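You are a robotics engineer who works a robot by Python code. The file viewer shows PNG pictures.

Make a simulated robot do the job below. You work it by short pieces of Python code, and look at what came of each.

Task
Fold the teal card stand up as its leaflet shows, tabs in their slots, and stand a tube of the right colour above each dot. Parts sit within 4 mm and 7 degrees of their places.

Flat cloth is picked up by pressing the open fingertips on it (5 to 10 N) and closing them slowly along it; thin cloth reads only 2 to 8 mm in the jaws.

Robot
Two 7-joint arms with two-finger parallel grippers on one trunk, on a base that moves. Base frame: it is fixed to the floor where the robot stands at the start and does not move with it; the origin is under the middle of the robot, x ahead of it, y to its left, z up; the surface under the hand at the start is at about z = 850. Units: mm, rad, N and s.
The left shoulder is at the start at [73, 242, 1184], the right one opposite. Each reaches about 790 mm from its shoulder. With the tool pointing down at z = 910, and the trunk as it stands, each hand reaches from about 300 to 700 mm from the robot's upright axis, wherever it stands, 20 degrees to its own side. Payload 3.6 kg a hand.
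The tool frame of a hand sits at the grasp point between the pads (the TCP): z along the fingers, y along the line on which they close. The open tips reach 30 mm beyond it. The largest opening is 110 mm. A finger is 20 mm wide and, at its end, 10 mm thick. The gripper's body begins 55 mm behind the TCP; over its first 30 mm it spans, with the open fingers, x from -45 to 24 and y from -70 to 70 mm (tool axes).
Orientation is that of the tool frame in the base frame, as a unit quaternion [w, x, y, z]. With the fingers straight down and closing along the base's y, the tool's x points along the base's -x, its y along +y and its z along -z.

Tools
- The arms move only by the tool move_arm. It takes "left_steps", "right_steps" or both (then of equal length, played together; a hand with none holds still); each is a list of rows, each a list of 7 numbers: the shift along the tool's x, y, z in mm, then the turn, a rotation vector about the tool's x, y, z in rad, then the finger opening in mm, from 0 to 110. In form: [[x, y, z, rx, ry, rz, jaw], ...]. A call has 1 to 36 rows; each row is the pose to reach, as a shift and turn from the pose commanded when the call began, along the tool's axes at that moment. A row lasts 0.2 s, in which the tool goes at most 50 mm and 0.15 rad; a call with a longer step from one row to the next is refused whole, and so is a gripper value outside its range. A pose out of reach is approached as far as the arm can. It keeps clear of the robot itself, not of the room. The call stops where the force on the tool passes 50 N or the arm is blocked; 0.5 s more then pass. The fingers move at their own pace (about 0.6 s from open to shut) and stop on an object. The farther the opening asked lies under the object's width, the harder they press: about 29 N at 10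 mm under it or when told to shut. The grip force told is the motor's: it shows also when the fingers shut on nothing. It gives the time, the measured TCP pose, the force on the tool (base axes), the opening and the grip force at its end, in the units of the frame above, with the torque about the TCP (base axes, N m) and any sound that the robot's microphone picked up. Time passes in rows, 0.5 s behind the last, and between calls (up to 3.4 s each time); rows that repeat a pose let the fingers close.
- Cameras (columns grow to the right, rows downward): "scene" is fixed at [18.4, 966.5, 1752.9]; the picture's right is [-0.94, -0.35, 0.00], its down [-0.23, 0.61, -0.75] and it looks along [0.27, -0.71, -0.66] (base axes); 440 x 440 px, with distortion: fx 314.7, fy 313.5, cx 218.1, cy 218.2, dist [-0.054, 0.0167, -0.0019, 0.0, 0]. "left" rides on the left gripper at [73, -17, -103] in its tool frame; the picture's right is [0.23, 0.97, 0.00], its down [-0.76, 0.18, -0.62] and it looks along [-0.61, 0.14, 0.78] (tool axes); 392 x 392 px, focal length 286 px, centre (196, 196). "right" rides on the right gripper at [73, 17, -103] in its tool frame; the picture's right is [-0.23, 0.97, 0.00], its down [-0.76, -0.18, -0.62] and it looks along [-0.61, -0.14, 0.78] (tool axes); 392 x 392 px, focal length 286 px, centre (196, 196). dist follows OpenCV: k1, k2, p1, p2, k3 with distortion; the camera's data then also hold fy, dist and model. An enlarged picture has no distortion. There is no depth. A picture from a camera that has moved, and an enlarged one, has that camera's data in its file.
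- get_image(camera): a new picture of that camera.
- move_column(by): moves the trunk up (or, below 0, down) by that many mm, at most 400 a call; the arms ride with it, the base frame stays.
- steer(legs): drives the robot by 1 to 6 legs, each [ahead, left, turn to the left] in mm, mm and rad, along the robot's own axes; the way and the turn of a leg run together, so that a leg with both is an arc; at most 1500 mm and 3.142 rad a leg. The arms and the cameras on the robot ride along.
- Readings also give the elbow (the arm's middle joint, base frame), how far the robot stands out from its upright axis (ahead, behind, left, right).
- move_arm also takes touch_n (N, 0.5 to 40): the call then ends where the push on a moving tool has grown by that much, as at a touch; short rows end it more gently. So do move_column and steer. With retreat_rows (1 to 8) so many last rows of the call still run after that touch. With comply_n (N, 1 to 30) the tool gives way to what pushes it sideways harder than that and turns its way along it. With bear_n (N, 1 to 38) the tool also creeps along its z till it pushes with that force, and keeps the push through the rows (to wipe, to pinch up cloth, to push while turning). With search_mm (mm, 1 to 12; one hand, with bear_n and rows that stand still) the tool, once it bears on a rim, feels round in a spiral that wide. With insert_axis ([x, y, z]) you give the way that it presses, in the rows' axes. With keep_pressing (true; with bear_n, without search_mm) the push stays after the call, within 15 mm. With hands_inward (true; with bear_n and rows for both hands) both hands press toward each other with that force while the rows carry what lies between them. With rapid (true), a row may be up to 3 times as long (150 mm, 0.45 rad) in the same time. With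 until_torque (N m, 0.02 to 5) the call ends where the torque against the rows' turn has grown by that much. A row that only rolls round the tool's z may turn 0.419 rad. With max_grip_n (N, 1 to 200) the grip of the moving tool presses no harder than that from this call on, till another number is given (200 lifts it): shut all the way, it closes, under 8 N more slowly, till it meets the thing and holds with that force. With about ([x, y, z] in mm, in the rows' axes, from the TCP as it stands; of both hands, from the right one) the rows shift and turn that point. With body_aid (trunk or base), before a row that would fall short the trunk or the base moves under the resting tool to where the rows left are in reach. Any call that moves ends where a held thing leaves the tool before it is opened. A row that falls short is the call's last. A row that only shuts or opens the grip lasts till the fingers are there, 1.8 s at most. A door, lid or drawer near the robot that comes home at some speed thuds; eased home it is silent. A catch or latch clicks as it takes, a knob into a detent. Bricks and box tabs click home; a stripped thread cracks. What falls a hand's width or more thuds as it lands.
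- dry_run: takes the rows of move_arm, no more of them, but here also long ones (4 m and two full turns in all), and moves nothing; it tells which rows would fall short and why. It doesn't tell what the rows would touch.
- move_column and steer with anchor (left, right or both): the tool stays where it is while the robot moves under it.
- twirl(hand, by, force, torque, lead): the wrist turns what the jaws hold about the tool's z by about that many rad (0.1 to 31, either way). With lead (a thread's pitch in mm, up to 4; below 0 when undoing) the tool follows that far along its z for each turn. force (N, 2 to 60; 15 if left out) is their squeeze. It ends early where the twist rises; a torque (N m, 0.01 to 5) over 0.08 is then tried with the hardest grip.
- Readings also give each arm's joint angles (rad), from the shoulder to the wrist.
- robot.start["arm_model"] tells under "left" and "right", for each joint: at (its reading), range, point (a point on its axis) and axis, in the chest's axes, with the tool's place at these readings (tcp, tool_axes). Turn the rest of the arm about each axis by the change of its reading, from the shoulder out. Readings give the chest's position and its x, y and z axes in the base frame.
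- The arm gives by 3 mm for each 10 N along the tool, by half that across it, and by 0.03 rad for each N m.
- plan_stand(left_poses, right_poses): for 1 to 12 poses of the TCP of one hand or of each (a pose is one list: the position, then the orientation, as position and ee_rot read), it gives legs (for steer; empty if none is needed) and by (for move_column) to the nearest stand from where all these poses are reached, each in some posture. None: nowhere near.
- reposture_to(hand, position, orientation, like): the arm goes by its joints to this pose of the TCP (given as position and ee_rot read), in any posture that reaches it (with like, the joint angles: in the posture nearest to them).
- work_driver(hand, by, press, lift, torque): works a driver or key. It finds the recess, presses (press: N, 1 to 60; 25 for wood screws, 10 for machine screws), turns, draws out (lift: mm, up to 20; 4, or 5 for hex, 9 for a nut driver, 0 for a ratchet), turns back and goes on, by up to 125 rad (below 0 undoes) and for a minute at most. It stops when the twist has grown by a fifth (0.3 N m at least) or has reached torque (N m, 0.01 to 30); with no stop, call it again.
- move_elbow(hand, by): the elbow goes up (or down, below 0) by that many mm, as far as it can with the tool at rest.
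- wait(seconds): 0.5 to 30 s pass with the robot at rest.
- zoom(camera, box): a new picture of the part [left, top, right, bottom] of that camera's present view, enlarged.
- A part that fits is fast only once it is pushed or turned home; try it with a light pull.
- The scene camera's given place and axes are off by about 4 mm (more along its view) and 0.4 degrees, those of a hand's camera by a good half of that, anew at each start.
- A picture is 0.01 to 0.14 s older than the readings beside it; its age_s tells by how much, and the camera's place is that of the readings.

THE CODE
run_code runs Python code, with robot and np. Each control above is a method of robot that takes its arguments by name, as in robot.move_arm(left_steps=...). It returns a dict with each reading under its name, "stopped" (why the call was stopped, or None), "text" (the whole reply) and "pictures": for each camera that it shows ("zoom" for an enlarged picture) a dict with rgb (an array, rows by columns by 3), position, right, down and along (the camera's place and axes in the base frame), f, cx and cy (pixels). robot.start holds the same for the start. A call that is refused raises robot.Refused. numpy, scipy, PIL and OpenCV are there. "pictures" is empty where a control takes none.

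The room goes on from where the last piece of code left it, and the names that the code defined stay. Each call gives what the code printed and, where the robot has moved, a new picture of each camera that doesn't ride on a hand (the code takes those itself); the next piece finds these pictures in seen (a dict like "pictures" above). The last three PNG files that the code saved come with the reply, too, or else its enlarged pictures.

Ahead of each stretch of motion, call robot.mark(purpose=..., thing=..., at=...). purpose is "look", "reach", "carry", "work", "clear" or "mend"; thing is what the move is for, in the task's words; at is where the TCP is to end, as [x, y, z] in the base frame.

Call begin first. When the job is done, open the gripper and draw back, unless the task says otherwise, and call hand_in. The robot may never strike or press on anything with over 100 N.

Request:
begin()

```text
The code runs in /workdir/runs/start0.
clock: 0.0
left_position: [316.4, 355.1, 1139.7]
left_ee_rot: [0.001, 0.0, 1.0, -0.001]
left_ft_force: [0.3, -0.2, 0.6]
left_wrist_torque: [0.02, -0.01, 0.0]
left_width: 110.0
left_grasp_force: 0.1
left_joint angles: [0.353, 2.281, -0.009, 2.278, 2.714, -1.55, 0.988]
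left_elbow: [59.5, 478.8, 1387.2]
right_position: [347.0, 40.8, 1129.0]
right_ee_rot: [0.0, 0.0, 1.0, 0.0]
right_ft_force: [-0.8, -0.1, 0.7]
right_wrist_torque: [0.01, 0.01, 0.0]
right_width: 109.8
right_grasp_force: 0.1
right_joint angles: [2.1, 0.112, -1.494, 1.817, -1.801, 1.936, -2.047]
right_elbow: [361.2, -248.4, 1300.8]
trunk travel left (down, up): [-300.0, 463.0]
robot x, y, heading: [-1.6, -4.7, 0.002]
stands out: [431.0, 270.0, 557.0, 309.0]
chest position: [53.3, 0.3, 1187.4]
chest axes: [[0.989, 0.0, -0.1479], [0.0, 1.0, -0.0002], [0.1479, 0.0002, 0.989]]
at 0 s; pictures: scene
```

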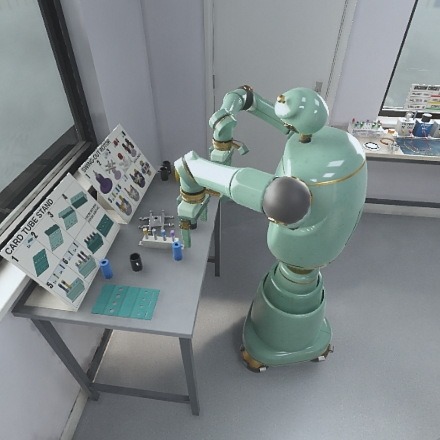

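```python
from PIL import Image
import cv2
def save(p,name):
    Image.fromarray(p['rgb']).save(name)
r=robot.zoom(camera='scene',box=[0,165,130,315]); print(r['text']); save(r['pictures']['zoom'],'z1.png'); print(r['pictures']['zoom']['rgb'].shape)
r=robot.zoom(camera='scene',box=[80,255,170,345]); save(r['pictures']['zoom'],'z2.png')
r=robot.zoom(camera='scene',box=[120,195,200,275]); save(r['pictures']['zoom'],'z3.png')
print(robot.start.keys())
print(robot.start['arm_model'])
```

```text
2.85 times; it has an f, cx and cy of its own
(440, 440, 3)
dict_keys(['stopped', 'text', 'clock', 'left_position', 'left_ee_rot', 'left_ft_force', 'left_wrist_torque', 'left_width', 'left_grasp_force', 'left_joint angles', 'left_elbow', 'right_position', 'right_ee_rot', 'right_ft_force', 'right_wrist_torque', 'right_width', 'right_grasp_force', 'right_joint angles', 'right_elbow', 'trunk travel left (down, up)', 'robot x, y, heading', 'stands out', 'chest position', 'chest axes', 'pictures', 'arm_model'])
{'left': {'at': [0.35221, 2.2808, -0.0082, 2.27731, 2.71416, -1.54968, 0.98751], 'range': [[-1.15192, 2.96706], [-0.40143, 2.56563], [-2.56563, 2.56563], [0.03491, 2.51327], [-2.86234, 2.86234], [-2.86234, 2.86234], [-3.00197, 3.00197]], 'point': [[19.5, 173.5, 0.2], [19.5, 241.5, 0.2], [-1.6, 312.5, 57.5], [-23.4, 478.2, 201.0], [68.9, 450.2, 208.2], [237.6, 354.5, 181.0], [245.8, 354.6, 126.6]], 'axis': [[0.0, -1.0, -0.0002], [0.9385, 0.0, 0.3453], [0.2251, -0.7583, -0.6118], [0.2541, 0.6519, -0.7144], [-0.8616, 0.4882, 0.139], [-0.7889, -0.4778, 0.3864], [-0.1494, -0.0005, 0.9888]], 'slides': [False, False, False, False, False, False, False], 'tcp': [266.0, 354.6, -6.9], 'tool_axes': [[-0.9888, -0.0008, -0.1494], [-0.0009, 1.0, 0.0004], [0.1494, 0.0005, -0.9888]]}, 'right': {'at':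 [2.10033, 0.11153, -1.4947, 1.81671, -1.80188, 1.93627, -2.0464], 'range': [[-1.15192, 2.96706], [-0.40143, 2.56563], [-2.56563, 2.56563], [0.03491, 2.51327], [-2.86234, 2.86234], [-2.86234, 2.86234], [-3.00197, 3.00197]], 'point': [[19.5, -173.9, 0.2], [19.5, -241.9, 0.2], [99.7, -252.3, 47.2], [288.7, -247.8, 160.4], [299.2, -152.8, 175.1], [269.2, 40.7, 174.3], [277.3, 40.7, 119.9]], 'axis': [[0.0, -1.0, -0.0002], [0.5054, 0.0002, -0.8629], [0.8575, -0.1113, 0.5023], [-0.5113, -0.0757, 0.8561], [-0.1531, 0.9882, -0.0041], [-0.688, 0.397, -0.6075], [0.1467, 0.0006, -0.9892]], 'slides': [False, False, False, False, False, False, False], 'tcp': [297.1, 40.8, -13.6], 'tool_axes': [[-0.9892, 0.0003, -0.1467], [0.0002, 1.0, 0.0006], [0.1467, 0.0006, -0.9892]]}}
at 0 s; pictures: z1.png, z2.png, z3.png
```

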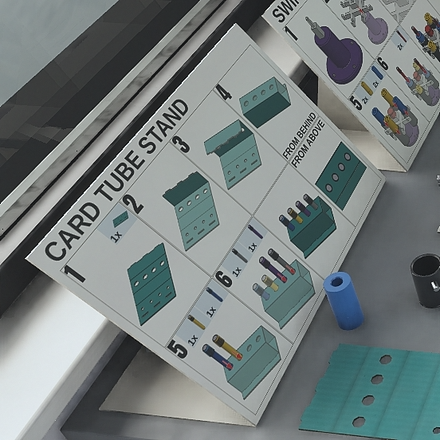

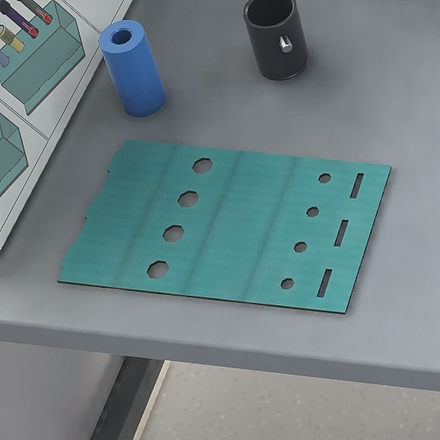

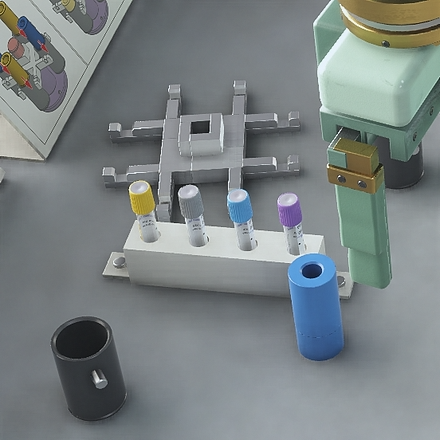

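```python
def zoom(cam,box,name=None):
    r=robot.zoom(camera=cam,box=box); p=r['pictures']['zoom']
    if name: save(p,name)
    return p
ims=[]
for box in ([22,228,72,278],[35,205,85,255],[50,180,100,230],[45,255,95,305],[62,225,112,275],[75,200,125,250]):
    ims.append(zoom('scene',box)['rgb'])
Image.fromarray(np.vstack([np.hstack(ims[:3]),np.hstack(ims[3:])])).save('a.png')
for c in ('left','right'):
    r=robot.get_image(camera=c); p=r['pictures'][c]; print({k:v for k,v in p.items() if k!='rgb'})
    Image.fromarray(p['rgb']).resize((784,784),Image.LANCZOS).save(c+'.png')
print({k:v for k,v in robot.start['pictures']['scene'].items() if k!='rgb'})
```

```text
{'position': array([ 241.9,  337.9, 1242.8]), 'right': array([-2.290e-01,  9.735e-01, -1.000e-04]), 'down': array([0.761 , 0.1791, 0.6237]), 'along': array([ 0.6071,  0.1427, -0.7818]), 'f': 286.2, 'cx': 196.0, 'cy': 196.0, 'age_s': 0.123}
{'position': array([ 273. ,   58.5, 1231.3]), 'right': array([2.282e-01, 9.736e-01, 9.000e-04]), 'down': array([ 0.7623, -0.1793,  0.6219]), 'along': array([ 0.6056, -0.1413, -0.7832]), 'f': 286.2, 'cx': 196.0, 'cy': 196.0, 'age_s': 0.103}
{'position': array([  18.4,  966.5, 1752.9]), 'right': array([-0.9359, -0.3522,  0.    ]), 'down': array([-0.2311,  0.614 , -0.7547]), 'along': array([ 0.2658, -0.7063, -0.6561]), 'f': 314.7, 'cx': 218.1, 'cy': 218.2, 'fy': 313.5, 'dist': array([-0.054 ,  0.0167, -0.0019,  0.    ,  0.    ]), 'model': 'radial', 'age_s': 0.095}
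at 0 s; pictures: a.png, left.png, right.png
```

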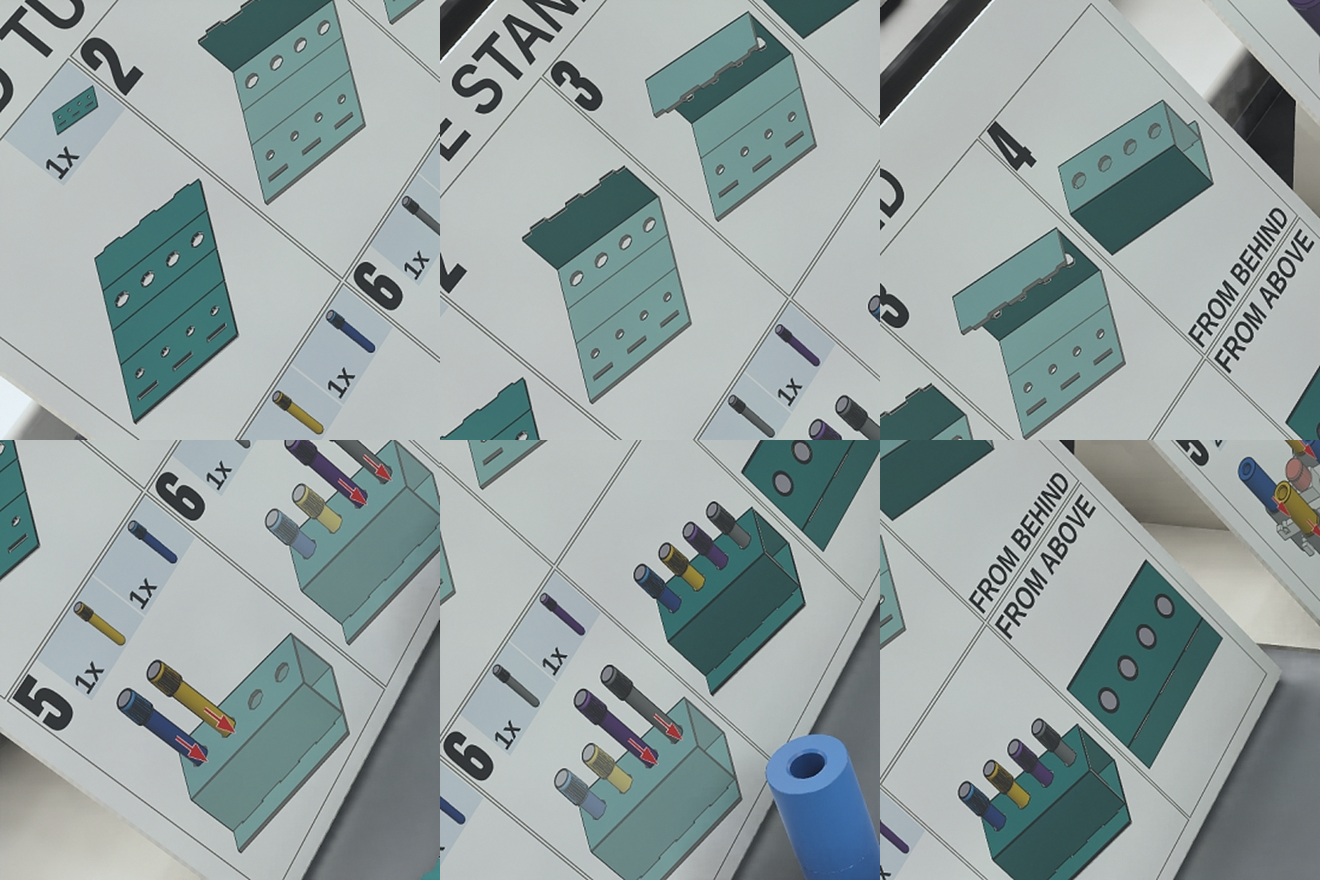

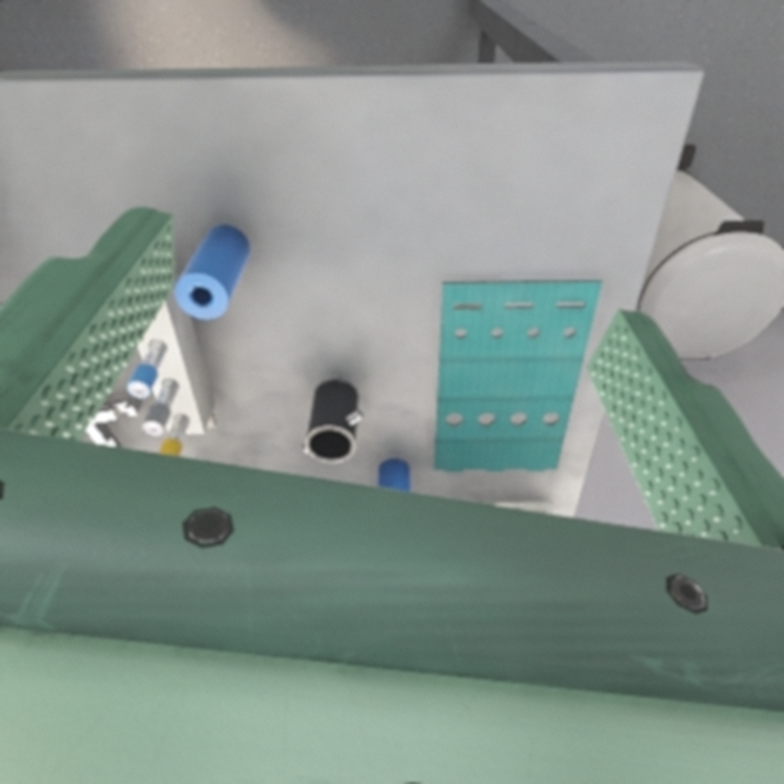

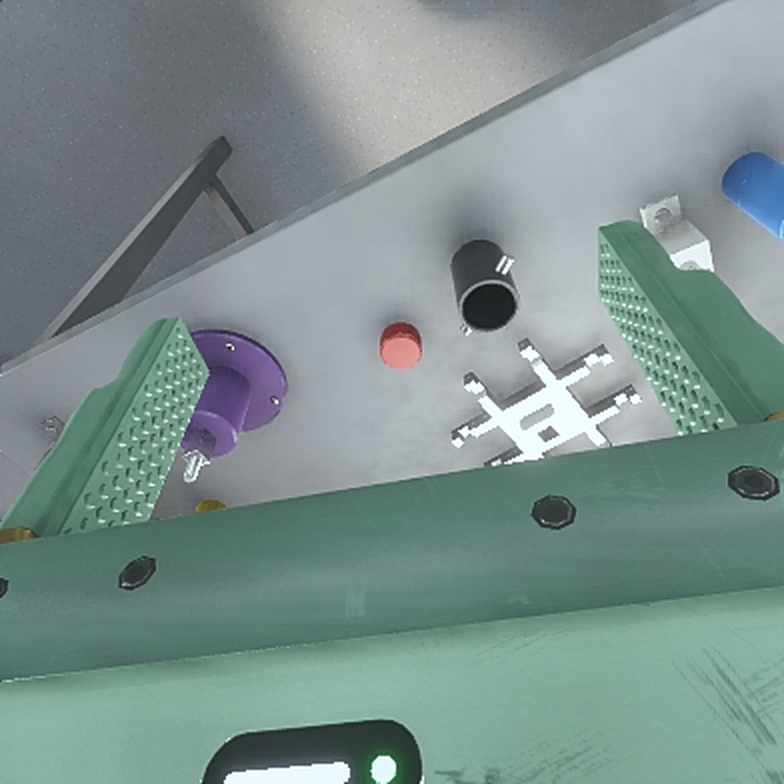

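```python
pl=zoom('left',[205,130,315,240]); print({k:v for k,v in pl.items() if k!='rgb'})
Image.fromarray(pl['rgb']).resize((1176,1176),Image.LANCZOS).save('a.png')
ps=zoom('scene',[88,268,162,342]); print({k:v for k,v in ps.items() if k!='rgb'})
Image.fromarray(ps['rgb']).resize((1320,1320),Image.LANCZOS).save('b.png')
```

```text
{'position': array([ 241.9,  337.9, 1242.8]), 'right': array([-2.290e-01,  9.735e-01, -1.000e-04]), 'down': array([0.761 , 0.1791, 0.6237]), 'along': array([ 0.6071,  0.1427, -0.7818]), 'f': 1020.0, 'cx': -32.1, 'cy': 235.2, 'age_s': 0.123}
{'position': array([  18.4,  966.5, 1752.9]), 'right': array([-0.9359, -0.3522,  0.    ]), 'down': array([-0.2311,  0.614 , -0.7547]), 'along': array([ 0.2658, -0.7063, -0.6561]), 'f': 1809.7, 'cx': 762.7, 'cy': -289.1, 'age_s': 0.095}
at 0 s; pictures: a.png, b.png
```

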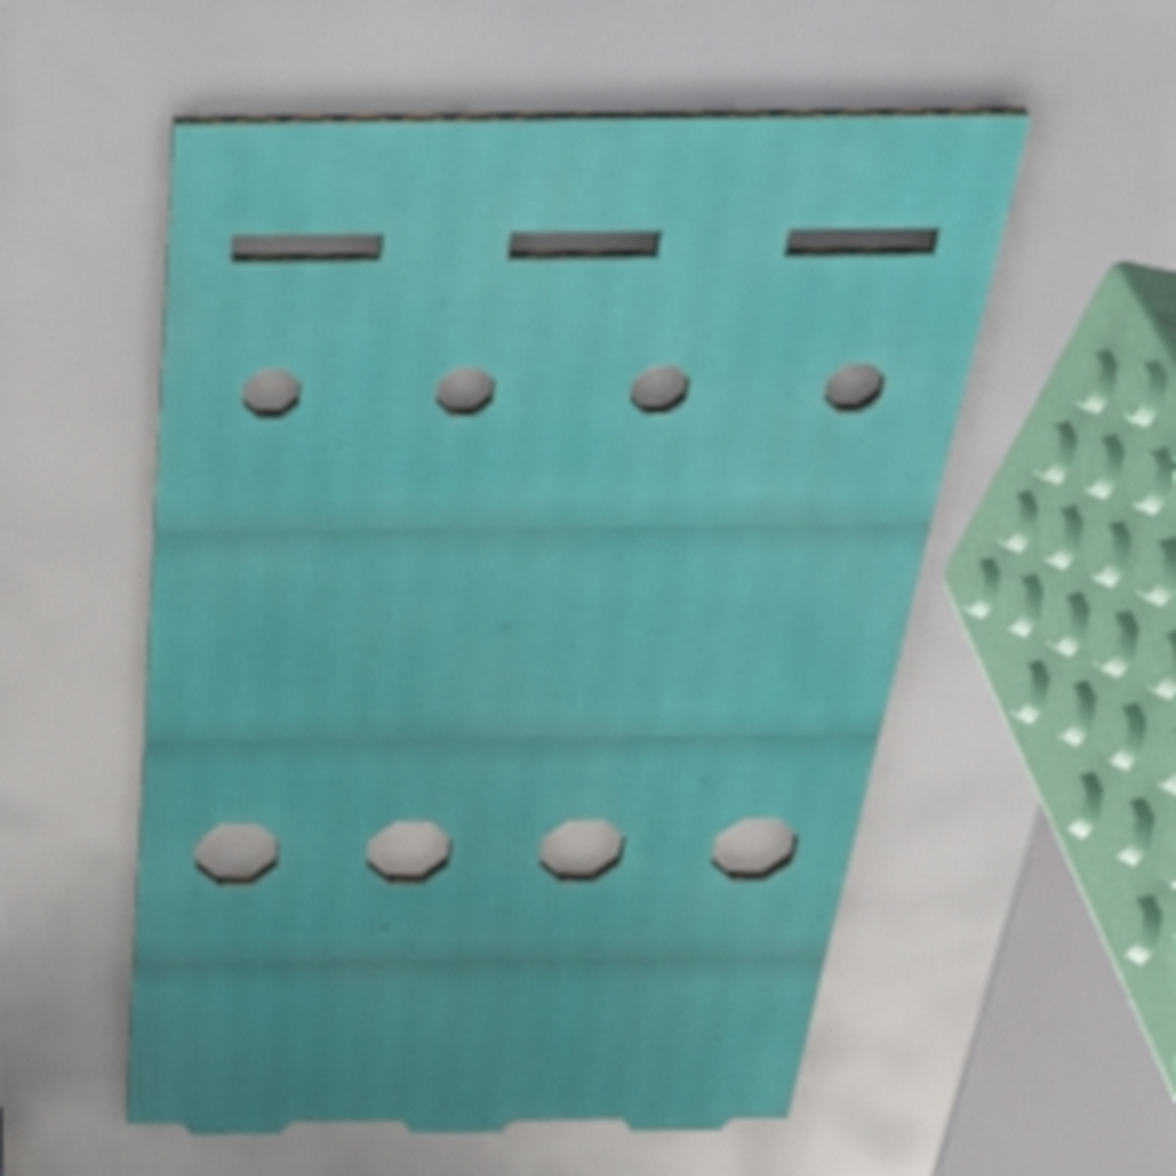

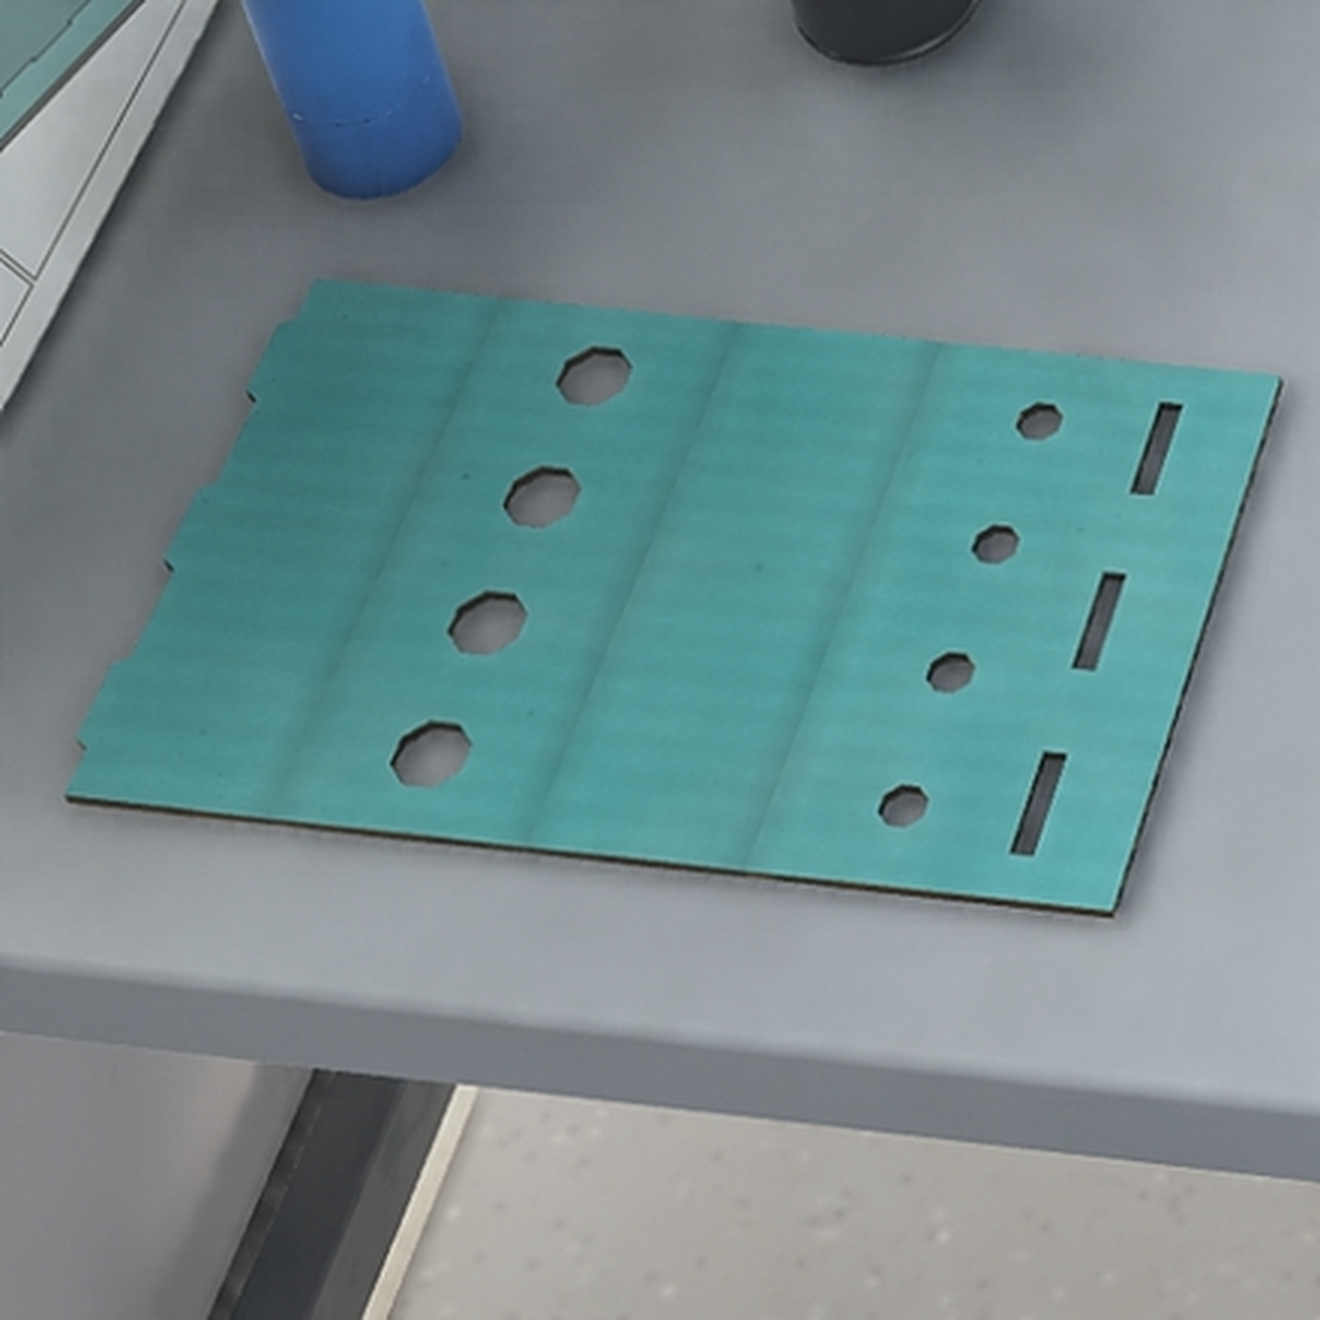

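```python
np.set_printoptions(precision=1,suppress=True,linewidth=160)
def ray(p,u,v,s=1):
    u=u/s; v=v/s
    d=np.array(p['along'])+np.array(p['right'])*(u-p['cx'])/p['f']+np.array(p['down'])*(v-p['cy'])/p.get('fy',p['f'])
    return np.array(p['position'],float), d/np.linalg.norm(d)
def onz(p,u,v,z,s=1):
    o,d=ray(p,u,v,s); return o+d*(z-o[2])/d[2]
def tri(*rays):
    A=np.zeros((3,3));b=np.zeros(3)
    for o,d in rays:
        M=np.eye(3)-np.outer(d,d);A+=M;b+=M@o
    x=np.linalg.solve(A,b)
    e=[np.linalg.norm(np.cross(x-o,d)) for o,d in rays]
    return x,max(e)
def proj(p,X):
    d=np.array(X,float)-p['position']
    z=d@p['along']
    return np.array([p['cx']+p['f']*(d@p['right'])/z,p['cy']+p.get('fy',p['f'])*(d@p['down'])/z])
pairs={'nearR':((175,124),(1279,378)),'nearL':((1029,114),(1113,909)),
'c1R':((155,536),(941,343)),'c1L':((931,525),(746,868)),
'c2R':((145,746),(737,322)),'c2L':((877,738),(530,845)),
'c3R':((134,966),(502,298)),'c3L':((823,960),(268,817)),
'farR':((127,1123),(317,279)),'farL':((788,1115),(66,795)),
'h1':((272,392),(1039,421)),'h2':((466,390),(995,544)),'h3':((660,388),(950,672)),'h4':((854,386),(903,805)),
'H1':((237,853),(594,376)),'H2':((409,852),(542,497)),'H3':((582,850),(487,623)),'H4':((755,848),(431,754)),
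's1':((307,248),(1156,448)),'s2':((585,245),(1099,621)),'s3':((862,242),(1038,803))}
P0={}
for k,(a,b) in pairs.items():
    x,e=tri(ray(pl,*a,3),ray(ps,*b,3)); P0[k]=x; print(k,x,round(e,1),onz(pl,*a,852,3),onz(ps,*b,852,3))
```

```text
nearR [436.9 423.  850.5] 2.1 [433.8 422.5 852. ] [438.6 423.3 852. ]
nearL [406.8 539.5 853.5] 2.6 [404.6 539.7 852. ] [410.2 538.3 852. ]
c1R [505.3 439.9 851.4] 1.3 [503.3 439.7 852. ] [506.4 439.7 852. ]
c1L [474.8 556.3 853.9] 2.0 [473.6 557.  852. ] [478.  554.9 852. ]
c2R [546.5 450.1 851.5] 1.3 [544.6 450.  852. ] [547.7 449.7 852. ]
c2L [515.7 566.1 853.7] 1.3 [515.3 566.9 852. ] [518.1 564.9 852. ]
c3R [594.5 461.9 851.8] 1.0 [593.  461.9 852. ] [595.5 461.4 852. ]
c3L [564.7 578.3 853.3] 1.5 [564.  578.8 852. ] [567.2 577.1 852. ]
farR [632.3 471.4 852.2] 0.9 [631.3 471.5 852. ] [633.5 470.7 852. ]
farL [602.5 588.  853.5] 1.7 [601.6 588.6 852. ] [605.4 586.6 852. ]
h1 [476.2 449.7 851.6] 2.0 [473.7 449.5 852. ] [478.2 449.2 852. ]
h2 [469.  478.1 852.1] 2.2 [466.6 477.9 852. ] [471.5 477.3 852. ]
h3 [461.8 506.3 852.6] 2.3 [459.6 506.3 852. ] [464.6 505.3 852. ]
h4 [454.6 534.4 853.2] 2.4 [452.5 534.6 852. ] [457.8 533.3 852. ]
H1 [565.6 471.8 851.8] 1.5 [563.6 471.7 852. ] [567.2 471.1 852. ]
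H2 [558.4 500.  852.3] 1.5 [556.7 500.1 852. ] [560.3 499.2 852. ]
H3 [551.2 528.3 852.7] 1.8 [549.5 528.5 852. ] [553.6 527.2 852. ]
H4 [543.8 556.5 853.3] 1.9 [542.4 556.9 852. ] [546.7 555.2 852. ]
s1 [451.1 447.2 851.8] 2.0 [448.7 447.  852. ] [453.3 446.6 852. ]
s2 [441.  486.3 852.6] 2.2 [439.  486.3 852. ] [443.7 485.4 852. ]
s3 [431.2 525.2 853.3] 2.4 [429.2 525.4 852. ] [434.4 524.  852. ]
at 0 s; pictures: none, as the robot has not moved
```

```python
def big(p,name,s=3):
    im=Image.fromarray(p['rgb']); im.resize((im.width*s,im.height*s),Image.LANCZOS).save(name)
pS=zoom('scene',[0,220,220,440]); big(pS,'a.png')
pR=zoom('scene',[130,205,195,270]); big(pR,'b.png')
pL=robot.get_image(camera='left')['pictures']['left']; big(pL,'c.png')
pRt=robot.get_image(camera='right')['pictures']['right']
```

```text
at 0 s; pictures: a.png, b.png, c.png
```

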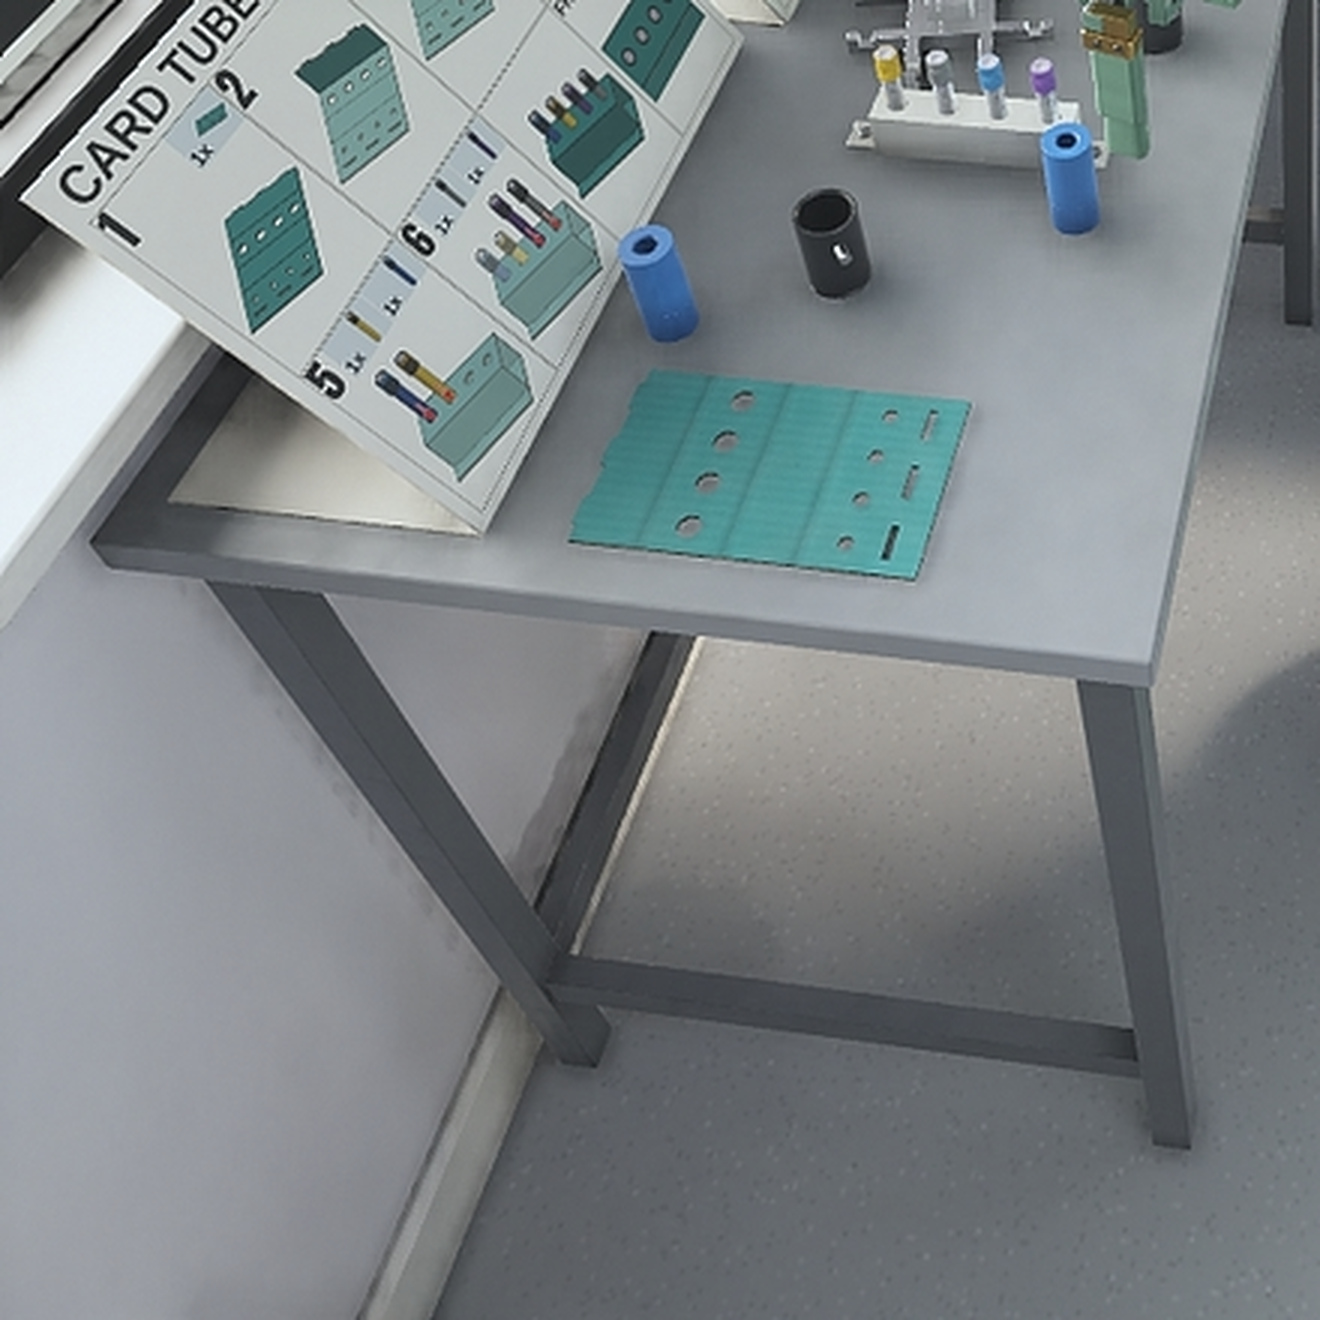

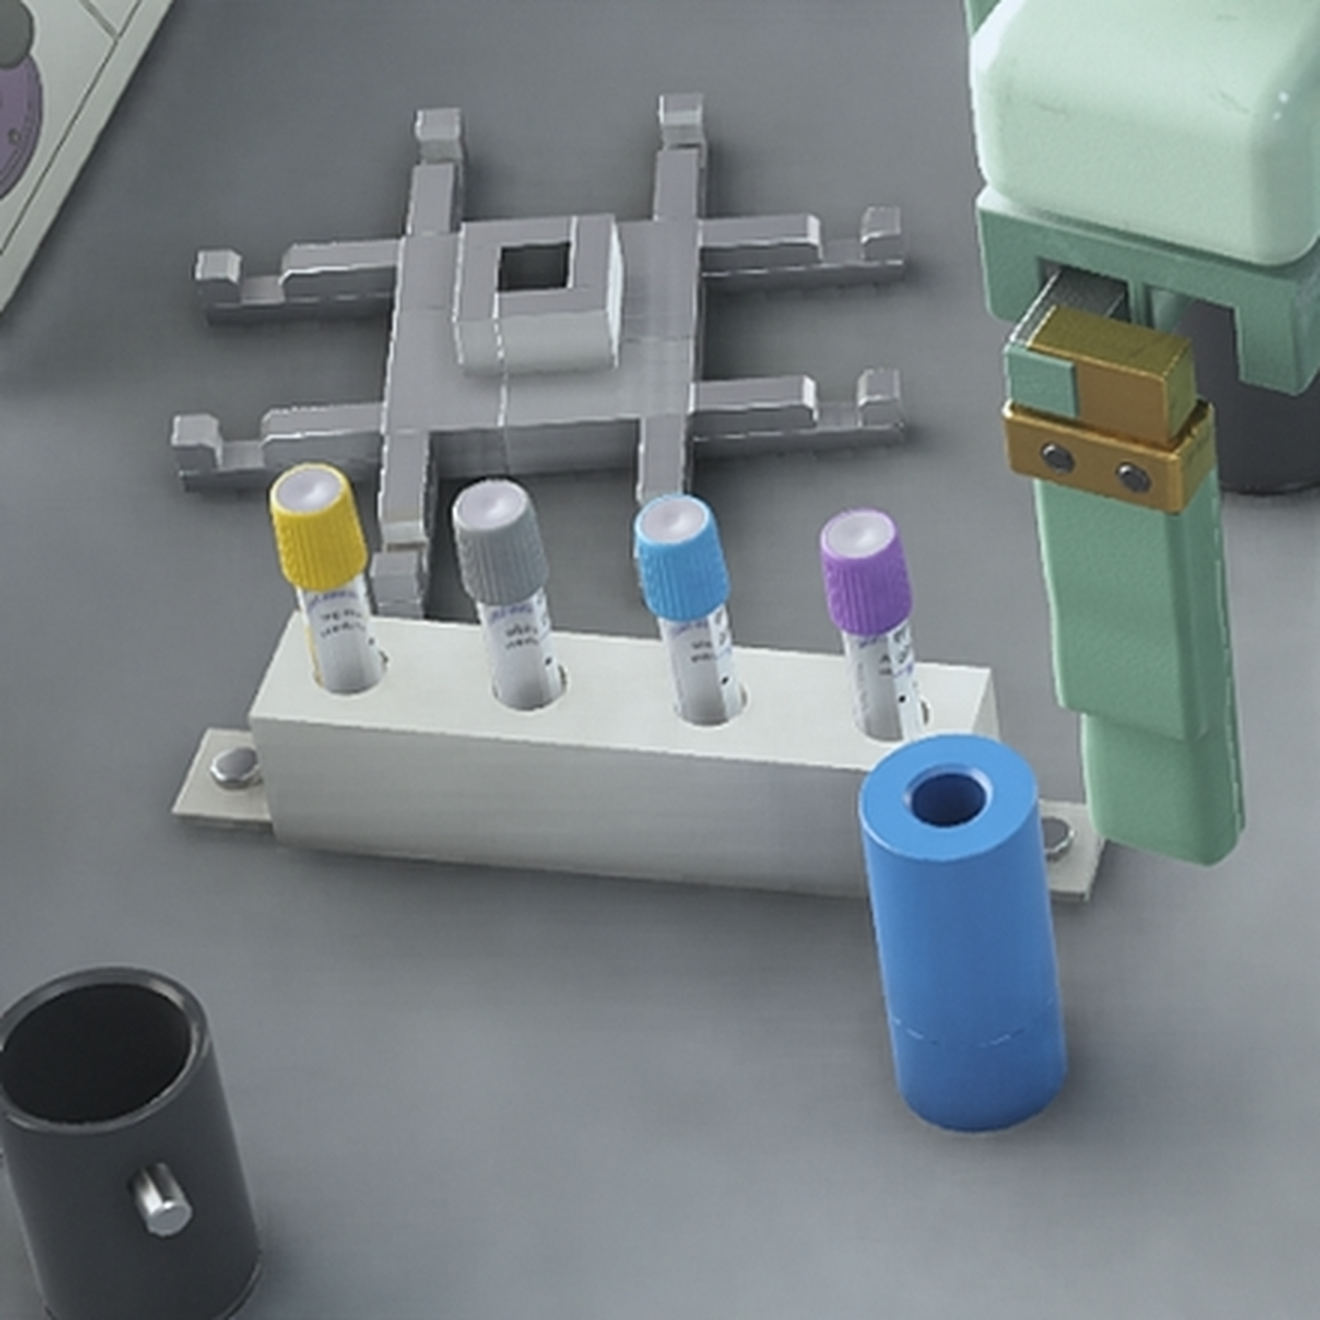

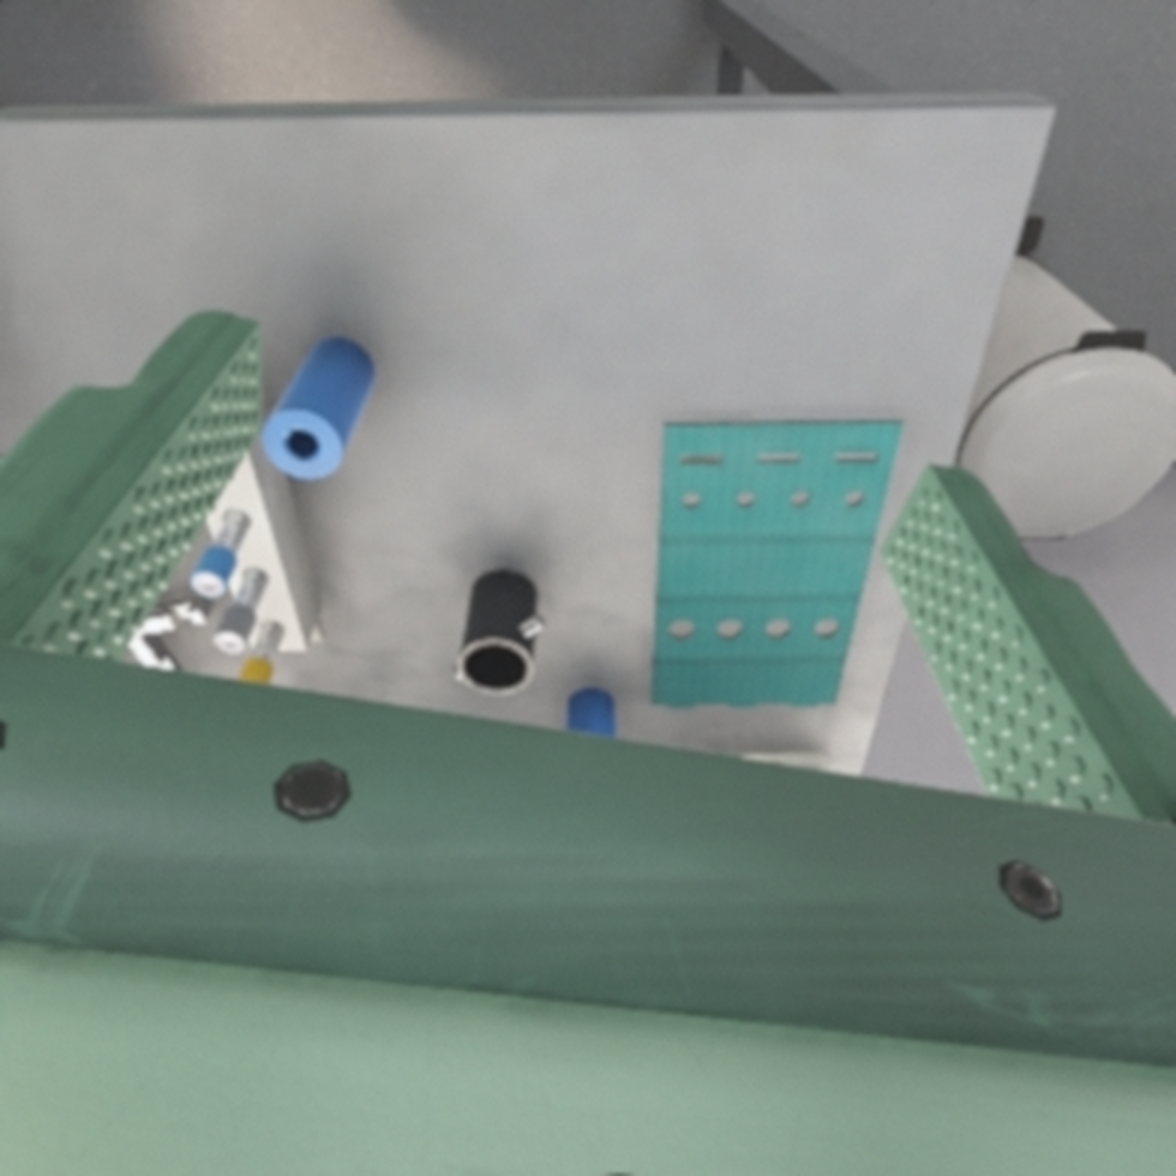

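```python
U=(P0['farR']+P0['farL']-P0['nearR']-P0['nearL']);U[2]=0;U/=np.linalg.norm(U)
V=np.array([-U[1],U[0],0]);Wz=np.array([0,0,1.])
print('yaw',np.degrees(np.arctan2(U[1],U[0])))
O=(P0['nearR']+P0['nearL'])/2;O[2]=850
def loc(X): d=np.array(X)-O; return np.array([d@U,d@V,d[2]])
def wor(l): return O+l[0]*U+l[1]*V+l[2]*Wz
for k in P0: print(k,loc(P0[k]),loc(onz(pl,*pairs[k][0],852,3)),loc(onz(ps,*pairs[k][1],852,3)))
print('slot corners')
for uv in [(232,236),(384,234),(381,262),(231,263),(791,229),(939,228),(935,254),(785,256)]: print(loc(onz(pl,*uv,852,3)))
for uv in [(1159,403),(1182,404),(1152,495),(1130,493),(1043,752),(1067,754),(1034,856),(1010,854)]: print(loc(onz(ps,*uv,852,3)))
print('tabs')
for uv in [(185,1123),(192,1134),(280,1133),(291,1122),(404,1120),(411,1132),(501,1131),(511,1119),(624,1118),(631,1130),(720,1129),(730,1117)]: print(loc(onz(pl,*uv,852,3)))
x,e=tri(ray(pL,1054,107,3),ray(pS,1152,662,3));print('table corner',x,e,loc(x))
for uv in [(1054,107),(970,415),(862,775),(0,121)]: print('edge L',loc(onz(pL,*uv,850,3)))
for uv in [(1152,662),(92,541),(1283,0)]: print('edge S',loc(onz(pS,*uv,850,3)))
for uv in [(0,963),(1320,1112)]: print('edge s',loc(onz(ps,*uv,850,3)))
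print('leaflet foot',loc(onz(pS,484,535,850,3)),loc(onz(pS,743,42,850,3)),loc(onz(pS,168,500,850,3)))
print('blue cyl',loc(onz(pS,672,322,850,3)),'cup',loc(onz(pS,838,275,850,3)),'blue2',loc(onz(pS,1075,217,850,3)))
x,e=tri(ray(pL,302,443,3),ray(pR,948,797,3));print('blue2 top',x,e,loc(x))
x,e=tri(ray(pL,496,665,3),ray(pR,98,1052,3));print('cup top',x,e,loc(x))
x,e=tri(ray(pL,208,584,3),ray(pR,675,520,3));print('bluetube',x,e,loc(x))
x,e=tri(ray(pL,231,641,3),ray(pR,493,505,3));print('greytube',x,e,loc(x))
print('wall foot',loc(onz(pS,432,1320,0,3)),loc(onz(pS,545,1050,0,3)))
print('leg foot',loc(onz(pS,1172,1140,0,3)))
print('bin pedal',loc(onz(pL,1030,235,20,3)), 'lid',loc(onz(pL,1075,440,400,3)),loc(onz(pL,1075,440,300,3)))
print('robot',loc([0,0,0]))
```

```text
yaw 13.906453751813679
nearR [  0.6 -60.2   0.5] [ -2.5 -59.9   2. ] [  2.3 -60.3   2. ]
nearL [-0.6 60.2  3.5] [-2.7 60.9  2. ] [ 2.5 58.2  2. ]
c1R [ 71.  -60.2   1.4] [ 69.1 -59.9   2. ] [ 72.1 -60.6   2. ]
c1L [69.4 60.1  3.9] [68.4 61.1  2. ] [72.2 58.   2. ]
c2R [113.5 -60.2   1.5] [111.6 -59.9   2. ] [114.5 -60.8   2. ]
c2L [111.5  59.8   3.7] [111.3  60.7   2. ] [113.6  58.    2. ]
c3R [162.9 -60.3   1.8] [161.4 -59.9   2. ] [163.9 -61.    2. ]
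c3L [162.   59.9   3.3] [161.4  60.6   2. ] [164.2  58.1   2. ]
farR [201.9 -60.2   2.2] [201.  -59.8   2. ] [203.  -61.1   2. ]
farL [201.   60.2   3.5] [200.2  61.    2. ] [203.5  58.1   2. ]
h1 [ 45.2 -43.7   1.6] [ 42.7 -43.3   2. ] [ 47.  -44.7   2. ]
h2 [ 45.  -14.4   2.1] [ 42.6 -14.    2. ] [ 47.2 -15.8   2. ]
h3 [44.8 14.7  2.6] [42.6 15.2  2. ] [47.3 13.1  2. ]
h4 [44.6 43.8  3.2] [42.6 44.4  2. ] [47.4 41.8  2. ]
H1 [137.3 -43.7   1.8] [135.3 -43.3   2. ] [138.6 -44.7   2. ]
H2 [137.  -14.6   2.3] [135.4 -14.1   2. ] [138.7 -15.9   2. ]
H3 [136.9  14.6   2.7] [135.3  15.2   2. ] [139.  13.   2.]
H4 [136.5  43.7   3.3] [135.2  44.5   2. ] [139.   41.7   2. ]
s1 [ 20.2 -40.1   1.8] [ 17.9 -39.7   2. ] [ 22.2 -41.1   2. ]
s2 [19.9  0.3  2.6] [17.8  0.8  2. ] [22.2 -1.2  2. ]
s3 [19.7 40.4  3.3] [17.8 41.1  2. ] [22.5 38.5  2. ]
slot corners
[ 15.7 -50.8   2. ]
[ 15.7 -28.7   2. ]
[ 20.3 -28.7   2. ]
[ 20.2 -50.7   2. ]
[15.5 30.4  2. ]
[15.6 51.8  2. ]
[19.9 52.1  2. ]
[20.  30.2  2. ]
[ 24.5 -51.6   2. ]
[ 19.9 -51.9   2. ]
[ 20.  -30.3   2. ]
[ 24.4 -30.3   2. ]
[24.7 27.9  2. ]
[20.1 27.7  2. ]
[20.  49.3  2. ]
[24.6 49.4  2. ]
tabs
[201.1 -49.2   2. ]
[204.  -47.8   2. ]
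[203.9 -31.6   2. ]
[201.  -29.8   2. ]
[200.7  -9.1   2. ]
[203.9  -7.5   2. ]
[203.9   9.    2. ]
[200.7  10.5   2. ]
[200.7  31.1   2. ]
[203.9  32.8   2. ]
[203.8  49.1   2. ]
[200.7  50.5   2. ]
table corner [264.1 536.5 850.8] 2.7071736561559865 [-139.8   91.6    0.8]
edge L [-142.5   91.7    0. ]
edge L [-5.1 94.3  0. ]
edge L [275.9  92.5   0. ]
edge L [-142.4 -336.7    0. ]
edge S [-137.    90.9    0. ]
edge S [472.1  89.1   0. ]
edge S [-139.2 -449.8    0. ]
edge s [201.9  91.5   0. ]
edge s [-44.9  91.8   0. ]
leaflet foot [253.5  59.5   0. ] [ 252.3 -356.3   -0. ] [445.1  59.1   0. ]
blue cyl [205.3 -99.2   0. ] cup [ 113.1 -148.6    0. ] blue2 [ -28.7 -215.6   -0. ]
blue2 top [447.6 259.6 916. ] 1.1184547768833073 [ -28.3 -221.4   66. ]
cup top [565.5 362.8 908.2] 0.7081890806116561 [ 110.9 -149.5   58.2]
bluetube [522.9 222.7 929.7] 0.2279146108317496 [  36.  -275.2   79.7]
greytube [556.1 232.7 931.1] 0.03407871565192432 [  70.6 -273.6   81.1]
wall foot [ 465.6  264.3 -850. ] [ 460.8   65.5 -850. ]
leg foot [-102.7   69.6 -850. ]
bin pedal [ 153.9  506.1 -830. ] lid [ 260.4  436.1 -450. ] [ 316.1  499.2 -550. ]
robot [-525.1 -365.8 -850. ]
at 0 s; pictures: none, as the robot has not moved
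```

```python
from scipy.spatial.transform import Rotation as Rot, Slerp
from scipy.optimize import least_squares
def q2R(q): return Rot.from_quat([q[1],q[2],q[3],q[0]]).as_matrix()
def R2q(R): q=Rot.from_matrix(R).as_quat(); return [q[3],q[0],q[1],q[2]]
def dvec(th): return np.cos(th)*U+np.sin(th)*Wz
def Rside(th,sg):
    x=sg*dvec(th); z=-V; return np.column_stack([x,np.cross(z,x),z])
Rdown=np.column_stack([-U,V,-Wz])
def foldpose(a1,a2,a3,sg,v=124,g=21):
    p=wor([70,v,1.2])+42*dvec(a1)+50*dvec(a1+a2)+g*dvec(a1+a2+a3)
    return p,Rside(a1+a2+a3,sg)
h=np.pi/2
def pl7(p,R): return [float(x) for x in list(p)+R2q(R)]
for sg in (1,-1):
    L=[pl7(*foldpose(*a,sg)) for a in [(0,0,0),(0,0,h),(0,h,h),(h,h,h)]]+[pl7(*foldpose(0,0,0,sg,v=170)),pl7(*foldpose(h,h,h,sg,v=70))]
    Rr=[pl7(wor([2,-17,32]),Rdown),pl7(wor([2,35,32]),Rdown)]
    r=robot.plan_stand(left_poses=L,right_poses=Rr); print(r['text'])
    r=robot.plan_stand(left_poses=L,right_poses=Rr+[pl7(wor([105,-272,90]),Rdown),pl7(wor([0,-276,170]),Rdown),pl7(wor([45,44,170]),Rdown)]); print(r['text'],r)
AM=robot.start['arm_model']
def fk(hand,q,allp=False):
    m=AM[hand]; R=np.eye(3); t=np.zeros(3); pts=[]
    for i in range(7):
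        a=np.array(m['axis'][i]);a/=np.linalg.norm(a); p=np.array(m['point'][i])
        pts.append(R@p+t)
        Ri=Rot.from_rotvec(a*(q[i]-m['at'][i])).as_matrix()
        t=R@(p-Ri@p)+t; R=R@Ri
    P=R@np.array(m['tcp'])+t; Rt=R@np.array(m['tool_axes']).T
    return (P,Rt,pts) if allp else (P,Rt)
C=np.array(robot.start['chest axes']).T; cp=np.array(robot.start['chest position'])
P,Rt=fk('left',robot.start['left_joint angles']); print(cp+C@P,np.round(C@Rt,3))
```

```text
legs: [[0.0, 375.0, 0.0]]
by: -200.0
legs: [[0.0, 525.0, 0.0]]
by: -100.0 {'stopped': None, 'text': 'legs: [[0.0, 525.0, 0.0]]\nby: -100.0', 'legs': [[0.0, 525.0, 0.0]], 'by': -100.0, 'pictures': {}}
legs: [[0.0, 375.0, 0.0]]
by: -200.0
legs: [[0.0, 525.0, 0.0]]
by: -100.0 {'stopped': None, 'text': 'legs: [[0.0, 525.0, 0.0]]\nby: -100.0', 'legs': [[0.0, 525.0, 0.0]], 'by': -100.0, 'pictures': {}}
[ 315.1  355.  1141.1] [[-1. -0.  0.]
 [-0.  1.  0.]
 [-0.  0. -1.]]
at 0 s; pictures: scene
```

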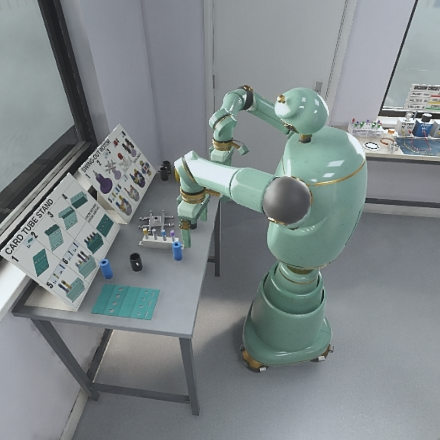

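```python
pB=zoom('scene',[225,270,345,390]); big(pB,'a.png',2)
def Rz(a): return Rot.from_rotvec([0,0,a]).as_matrix()
def chest(x,y,hd,by): return np.array([x,y,by])+Rz(hd)@np.array([54.9,0,1187.4]), Rz(hd)@C
def ik(hand,P,R,q0,ch,wreg=3.0,qref=None):
    c,Cm=ch; Pc=Cm.T@(P-c); Rc=Cm.T@R
    rg=np.array(AM[hand]['range']); q0=np.clip(q0,rg[:,0]+0.021,rg[:,1]-0.021)
    def f(q,w,qr):
        p,r=fk(hand,q)
        return np.r_[p-Pc,300*Rot.from_matrix(r@Rc.T).as_rotvec(),w*(q-qr)]
    s=least_squares(f,q0,bounds=(rg[:,0]+0.02,rg[:,1]-0.02),args=(wreg,q0 if qref is None else qref),max_nfev=40)
    return s.x,np.linalg.norm(s.fun[:6])
np.set_printoptions(precision=2,suppress=True,linewidth=170)
rng=np.random.default_rng(0)
rg=np.array(AM['left']['range'])
ch=chest(0,525,0,-120)
for sg in (1,-1):
    P,R=foldpose(0,0,0,sg); sols=[]
    for i in range(40):
        q,e=ik('left',P,R,rng.uniform(rg[:,0],rg[:,1]),ch,wreg=0.3)
        if e<1:
            pts=fk('left',q,True)[2]; sols.append(np.r_[q,ch[0]+ch[1]@pts[3]])
    sols=np.array(sols); print(sg); print(sols[np.lexsort((sols[:,9],np.sign(sols[:,5])))])
```

```text
1
[[   0.64   -0.03    0.25    1.37    2.04   -1.92   -2.25  246.49  763.54  802.93]
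 [   0.62    0.18   -0.03    1.37    2.17   -1.61   -2.39  238.61  821.98  803.73]
 [   0.63    0.32   -0.21    1.37    2.28   -1.42   -2.5   238.37  858.59  814.14]
 [   1.36    0.78   -1.71    1.37   -2.61   -0.91    2.75  300.04  964.72  975.75]
 [   1.4     0.77   -1.77    1.37   -2.54   -0.92    2.71  303.54  963.76  982.84]
 [   1.77   -0.31    2.46    1.37    0.28   -2.65   -2.98  378.09  690.19 1058.51]
 [   0.63    0.      0.21    1.37   -2.27    1.87   -0.32  244.52  772.75  801.71]
 [   0.63    0.31   -0.2     1.37   -1.7     1.43   -0.17  238.13  855.8   812.97]
 [   0.65    0.38   -0.3     1.37   -1.56    1.34   -0.16  239.43  874.55  821.32]
 [   1.      0.73   -1.1     1.37   -0.58    0.92   -0.46  269.83  955.92  909.59]
 [   1.06    0.75   -1.22    1.37   -0.46    0.9    -0.53  275.28  960.19  922.37]
 [   1.11    0.77   -1.3     1.37   -0.36    0.89   -0.59  279.55  962.58  932.06]
 [   1.29    0.78   -1.6     1.37   -0.06    0.9    -0.79  294.32  965.59  964.11]
 [   1.72   -0.37    2.34    1.37    1.17    2.84   -2.16  373.05  674.63 1043.31]
 [   1.72   -0.37    2.34    1.37    1.17    2.84   -2.16  373.05  674.63 1043.32]
 [   1.81   -0.26    2.55    1.37    1.21    2.54   -2.01  380.89  702.19 1068.08]]
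-1
[[   0.62    0.07    0.12    1.37    2.1    -1.77    0.82  241.52  791.47  800.9 ]
 [   0.62    0.09    0.09    1.37    2.11   -1.74    0.81  240.82  796.81  801.01]
 [   0.62    0.1     0.08    1.37    2.11   -1.72    0.8   240.45  799.97  801.16]
 [   0.62    0.17   -0.02    1.37    2.16   -1.62    0.75  238.65  820.13  803.37]
 [   0.62    0.19   -0.05    1.37    2.18   -1.59    0.74  238.34  825.66  804.37]
 [   0.63    0.28   -0.16    1.37    2.24   -1.47    0.68  237.98  848.25  810.33]
 [   0.68   -0.15    0.42    1.37    1.99   -2.11    0.96  254.54  732.23  810.7 ]
 [   0.7     0.49   -0.49    1.37    2.48   -1.19    0.47  244.01  902.68  839.25]
 [   0.79    0.61   -0.71    1.37    2.67   -1.06    0.31  252.15  928.71  864.12]
 [   0.83    0.64   -0.8     1.37    2.75   -1.02    0.25  256.03  937.02  874.78]
 [   1.23    0.78   -1.49    1.37   -2.84   -0.89   -0.25  288.73  965.23  952.03]
 [   1.23    0.78   -1.49    1.37   -2.84   -0.89   -0.25  288.73  965.23  952.04]
 [   1.32    0.78   -1.64    1.37   -2.68   -0.9    -0.35  296.52  965.3   968.47]
 [   1.49    0.75   -1.92    1.37   -2.39   -0.96   -0.51  311.33  960.28  998.16]
 [   1.66    0.68   -2.23    1.37   -2.06   -1.07   -0.64  329.59  945.17 1032.14]
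 [   0.9     0.69   -0.93    1.37   -0.78    0.97    2.78  261.68  946.58  889.68]
 [   0.96    0.72   -1.04    1.37   -0.65    0.93    2.72  267.    953.15  902.84]
 [   1.16    0.77   -1.39    1.37   -0.28    0.89    2.49  283.53  964.17  940.94]
 [   1.31    0.78   -1.62    1.37   -0.04    0.9     2.33  295.44  965.5   966.4 ]
 [   1.38    0.78   -1.74    1.37    0.07    0.92    2.25  301.46  964.44  978.78]
 [   1.39    0.77   -1.75    1.37    0.09    0.92    2.24  302.37  964.17  980.6 ]
 [   1.47    0.76   -1.89    1.37    0.21    0.95    2.15  309.7   961.21  995.15]
 [   1.79   -0.28    2.5     1.37    1.21    2.6     1.11  379.42  695.48 1062.9 ]]
at 0 s; pictures: a.png
```

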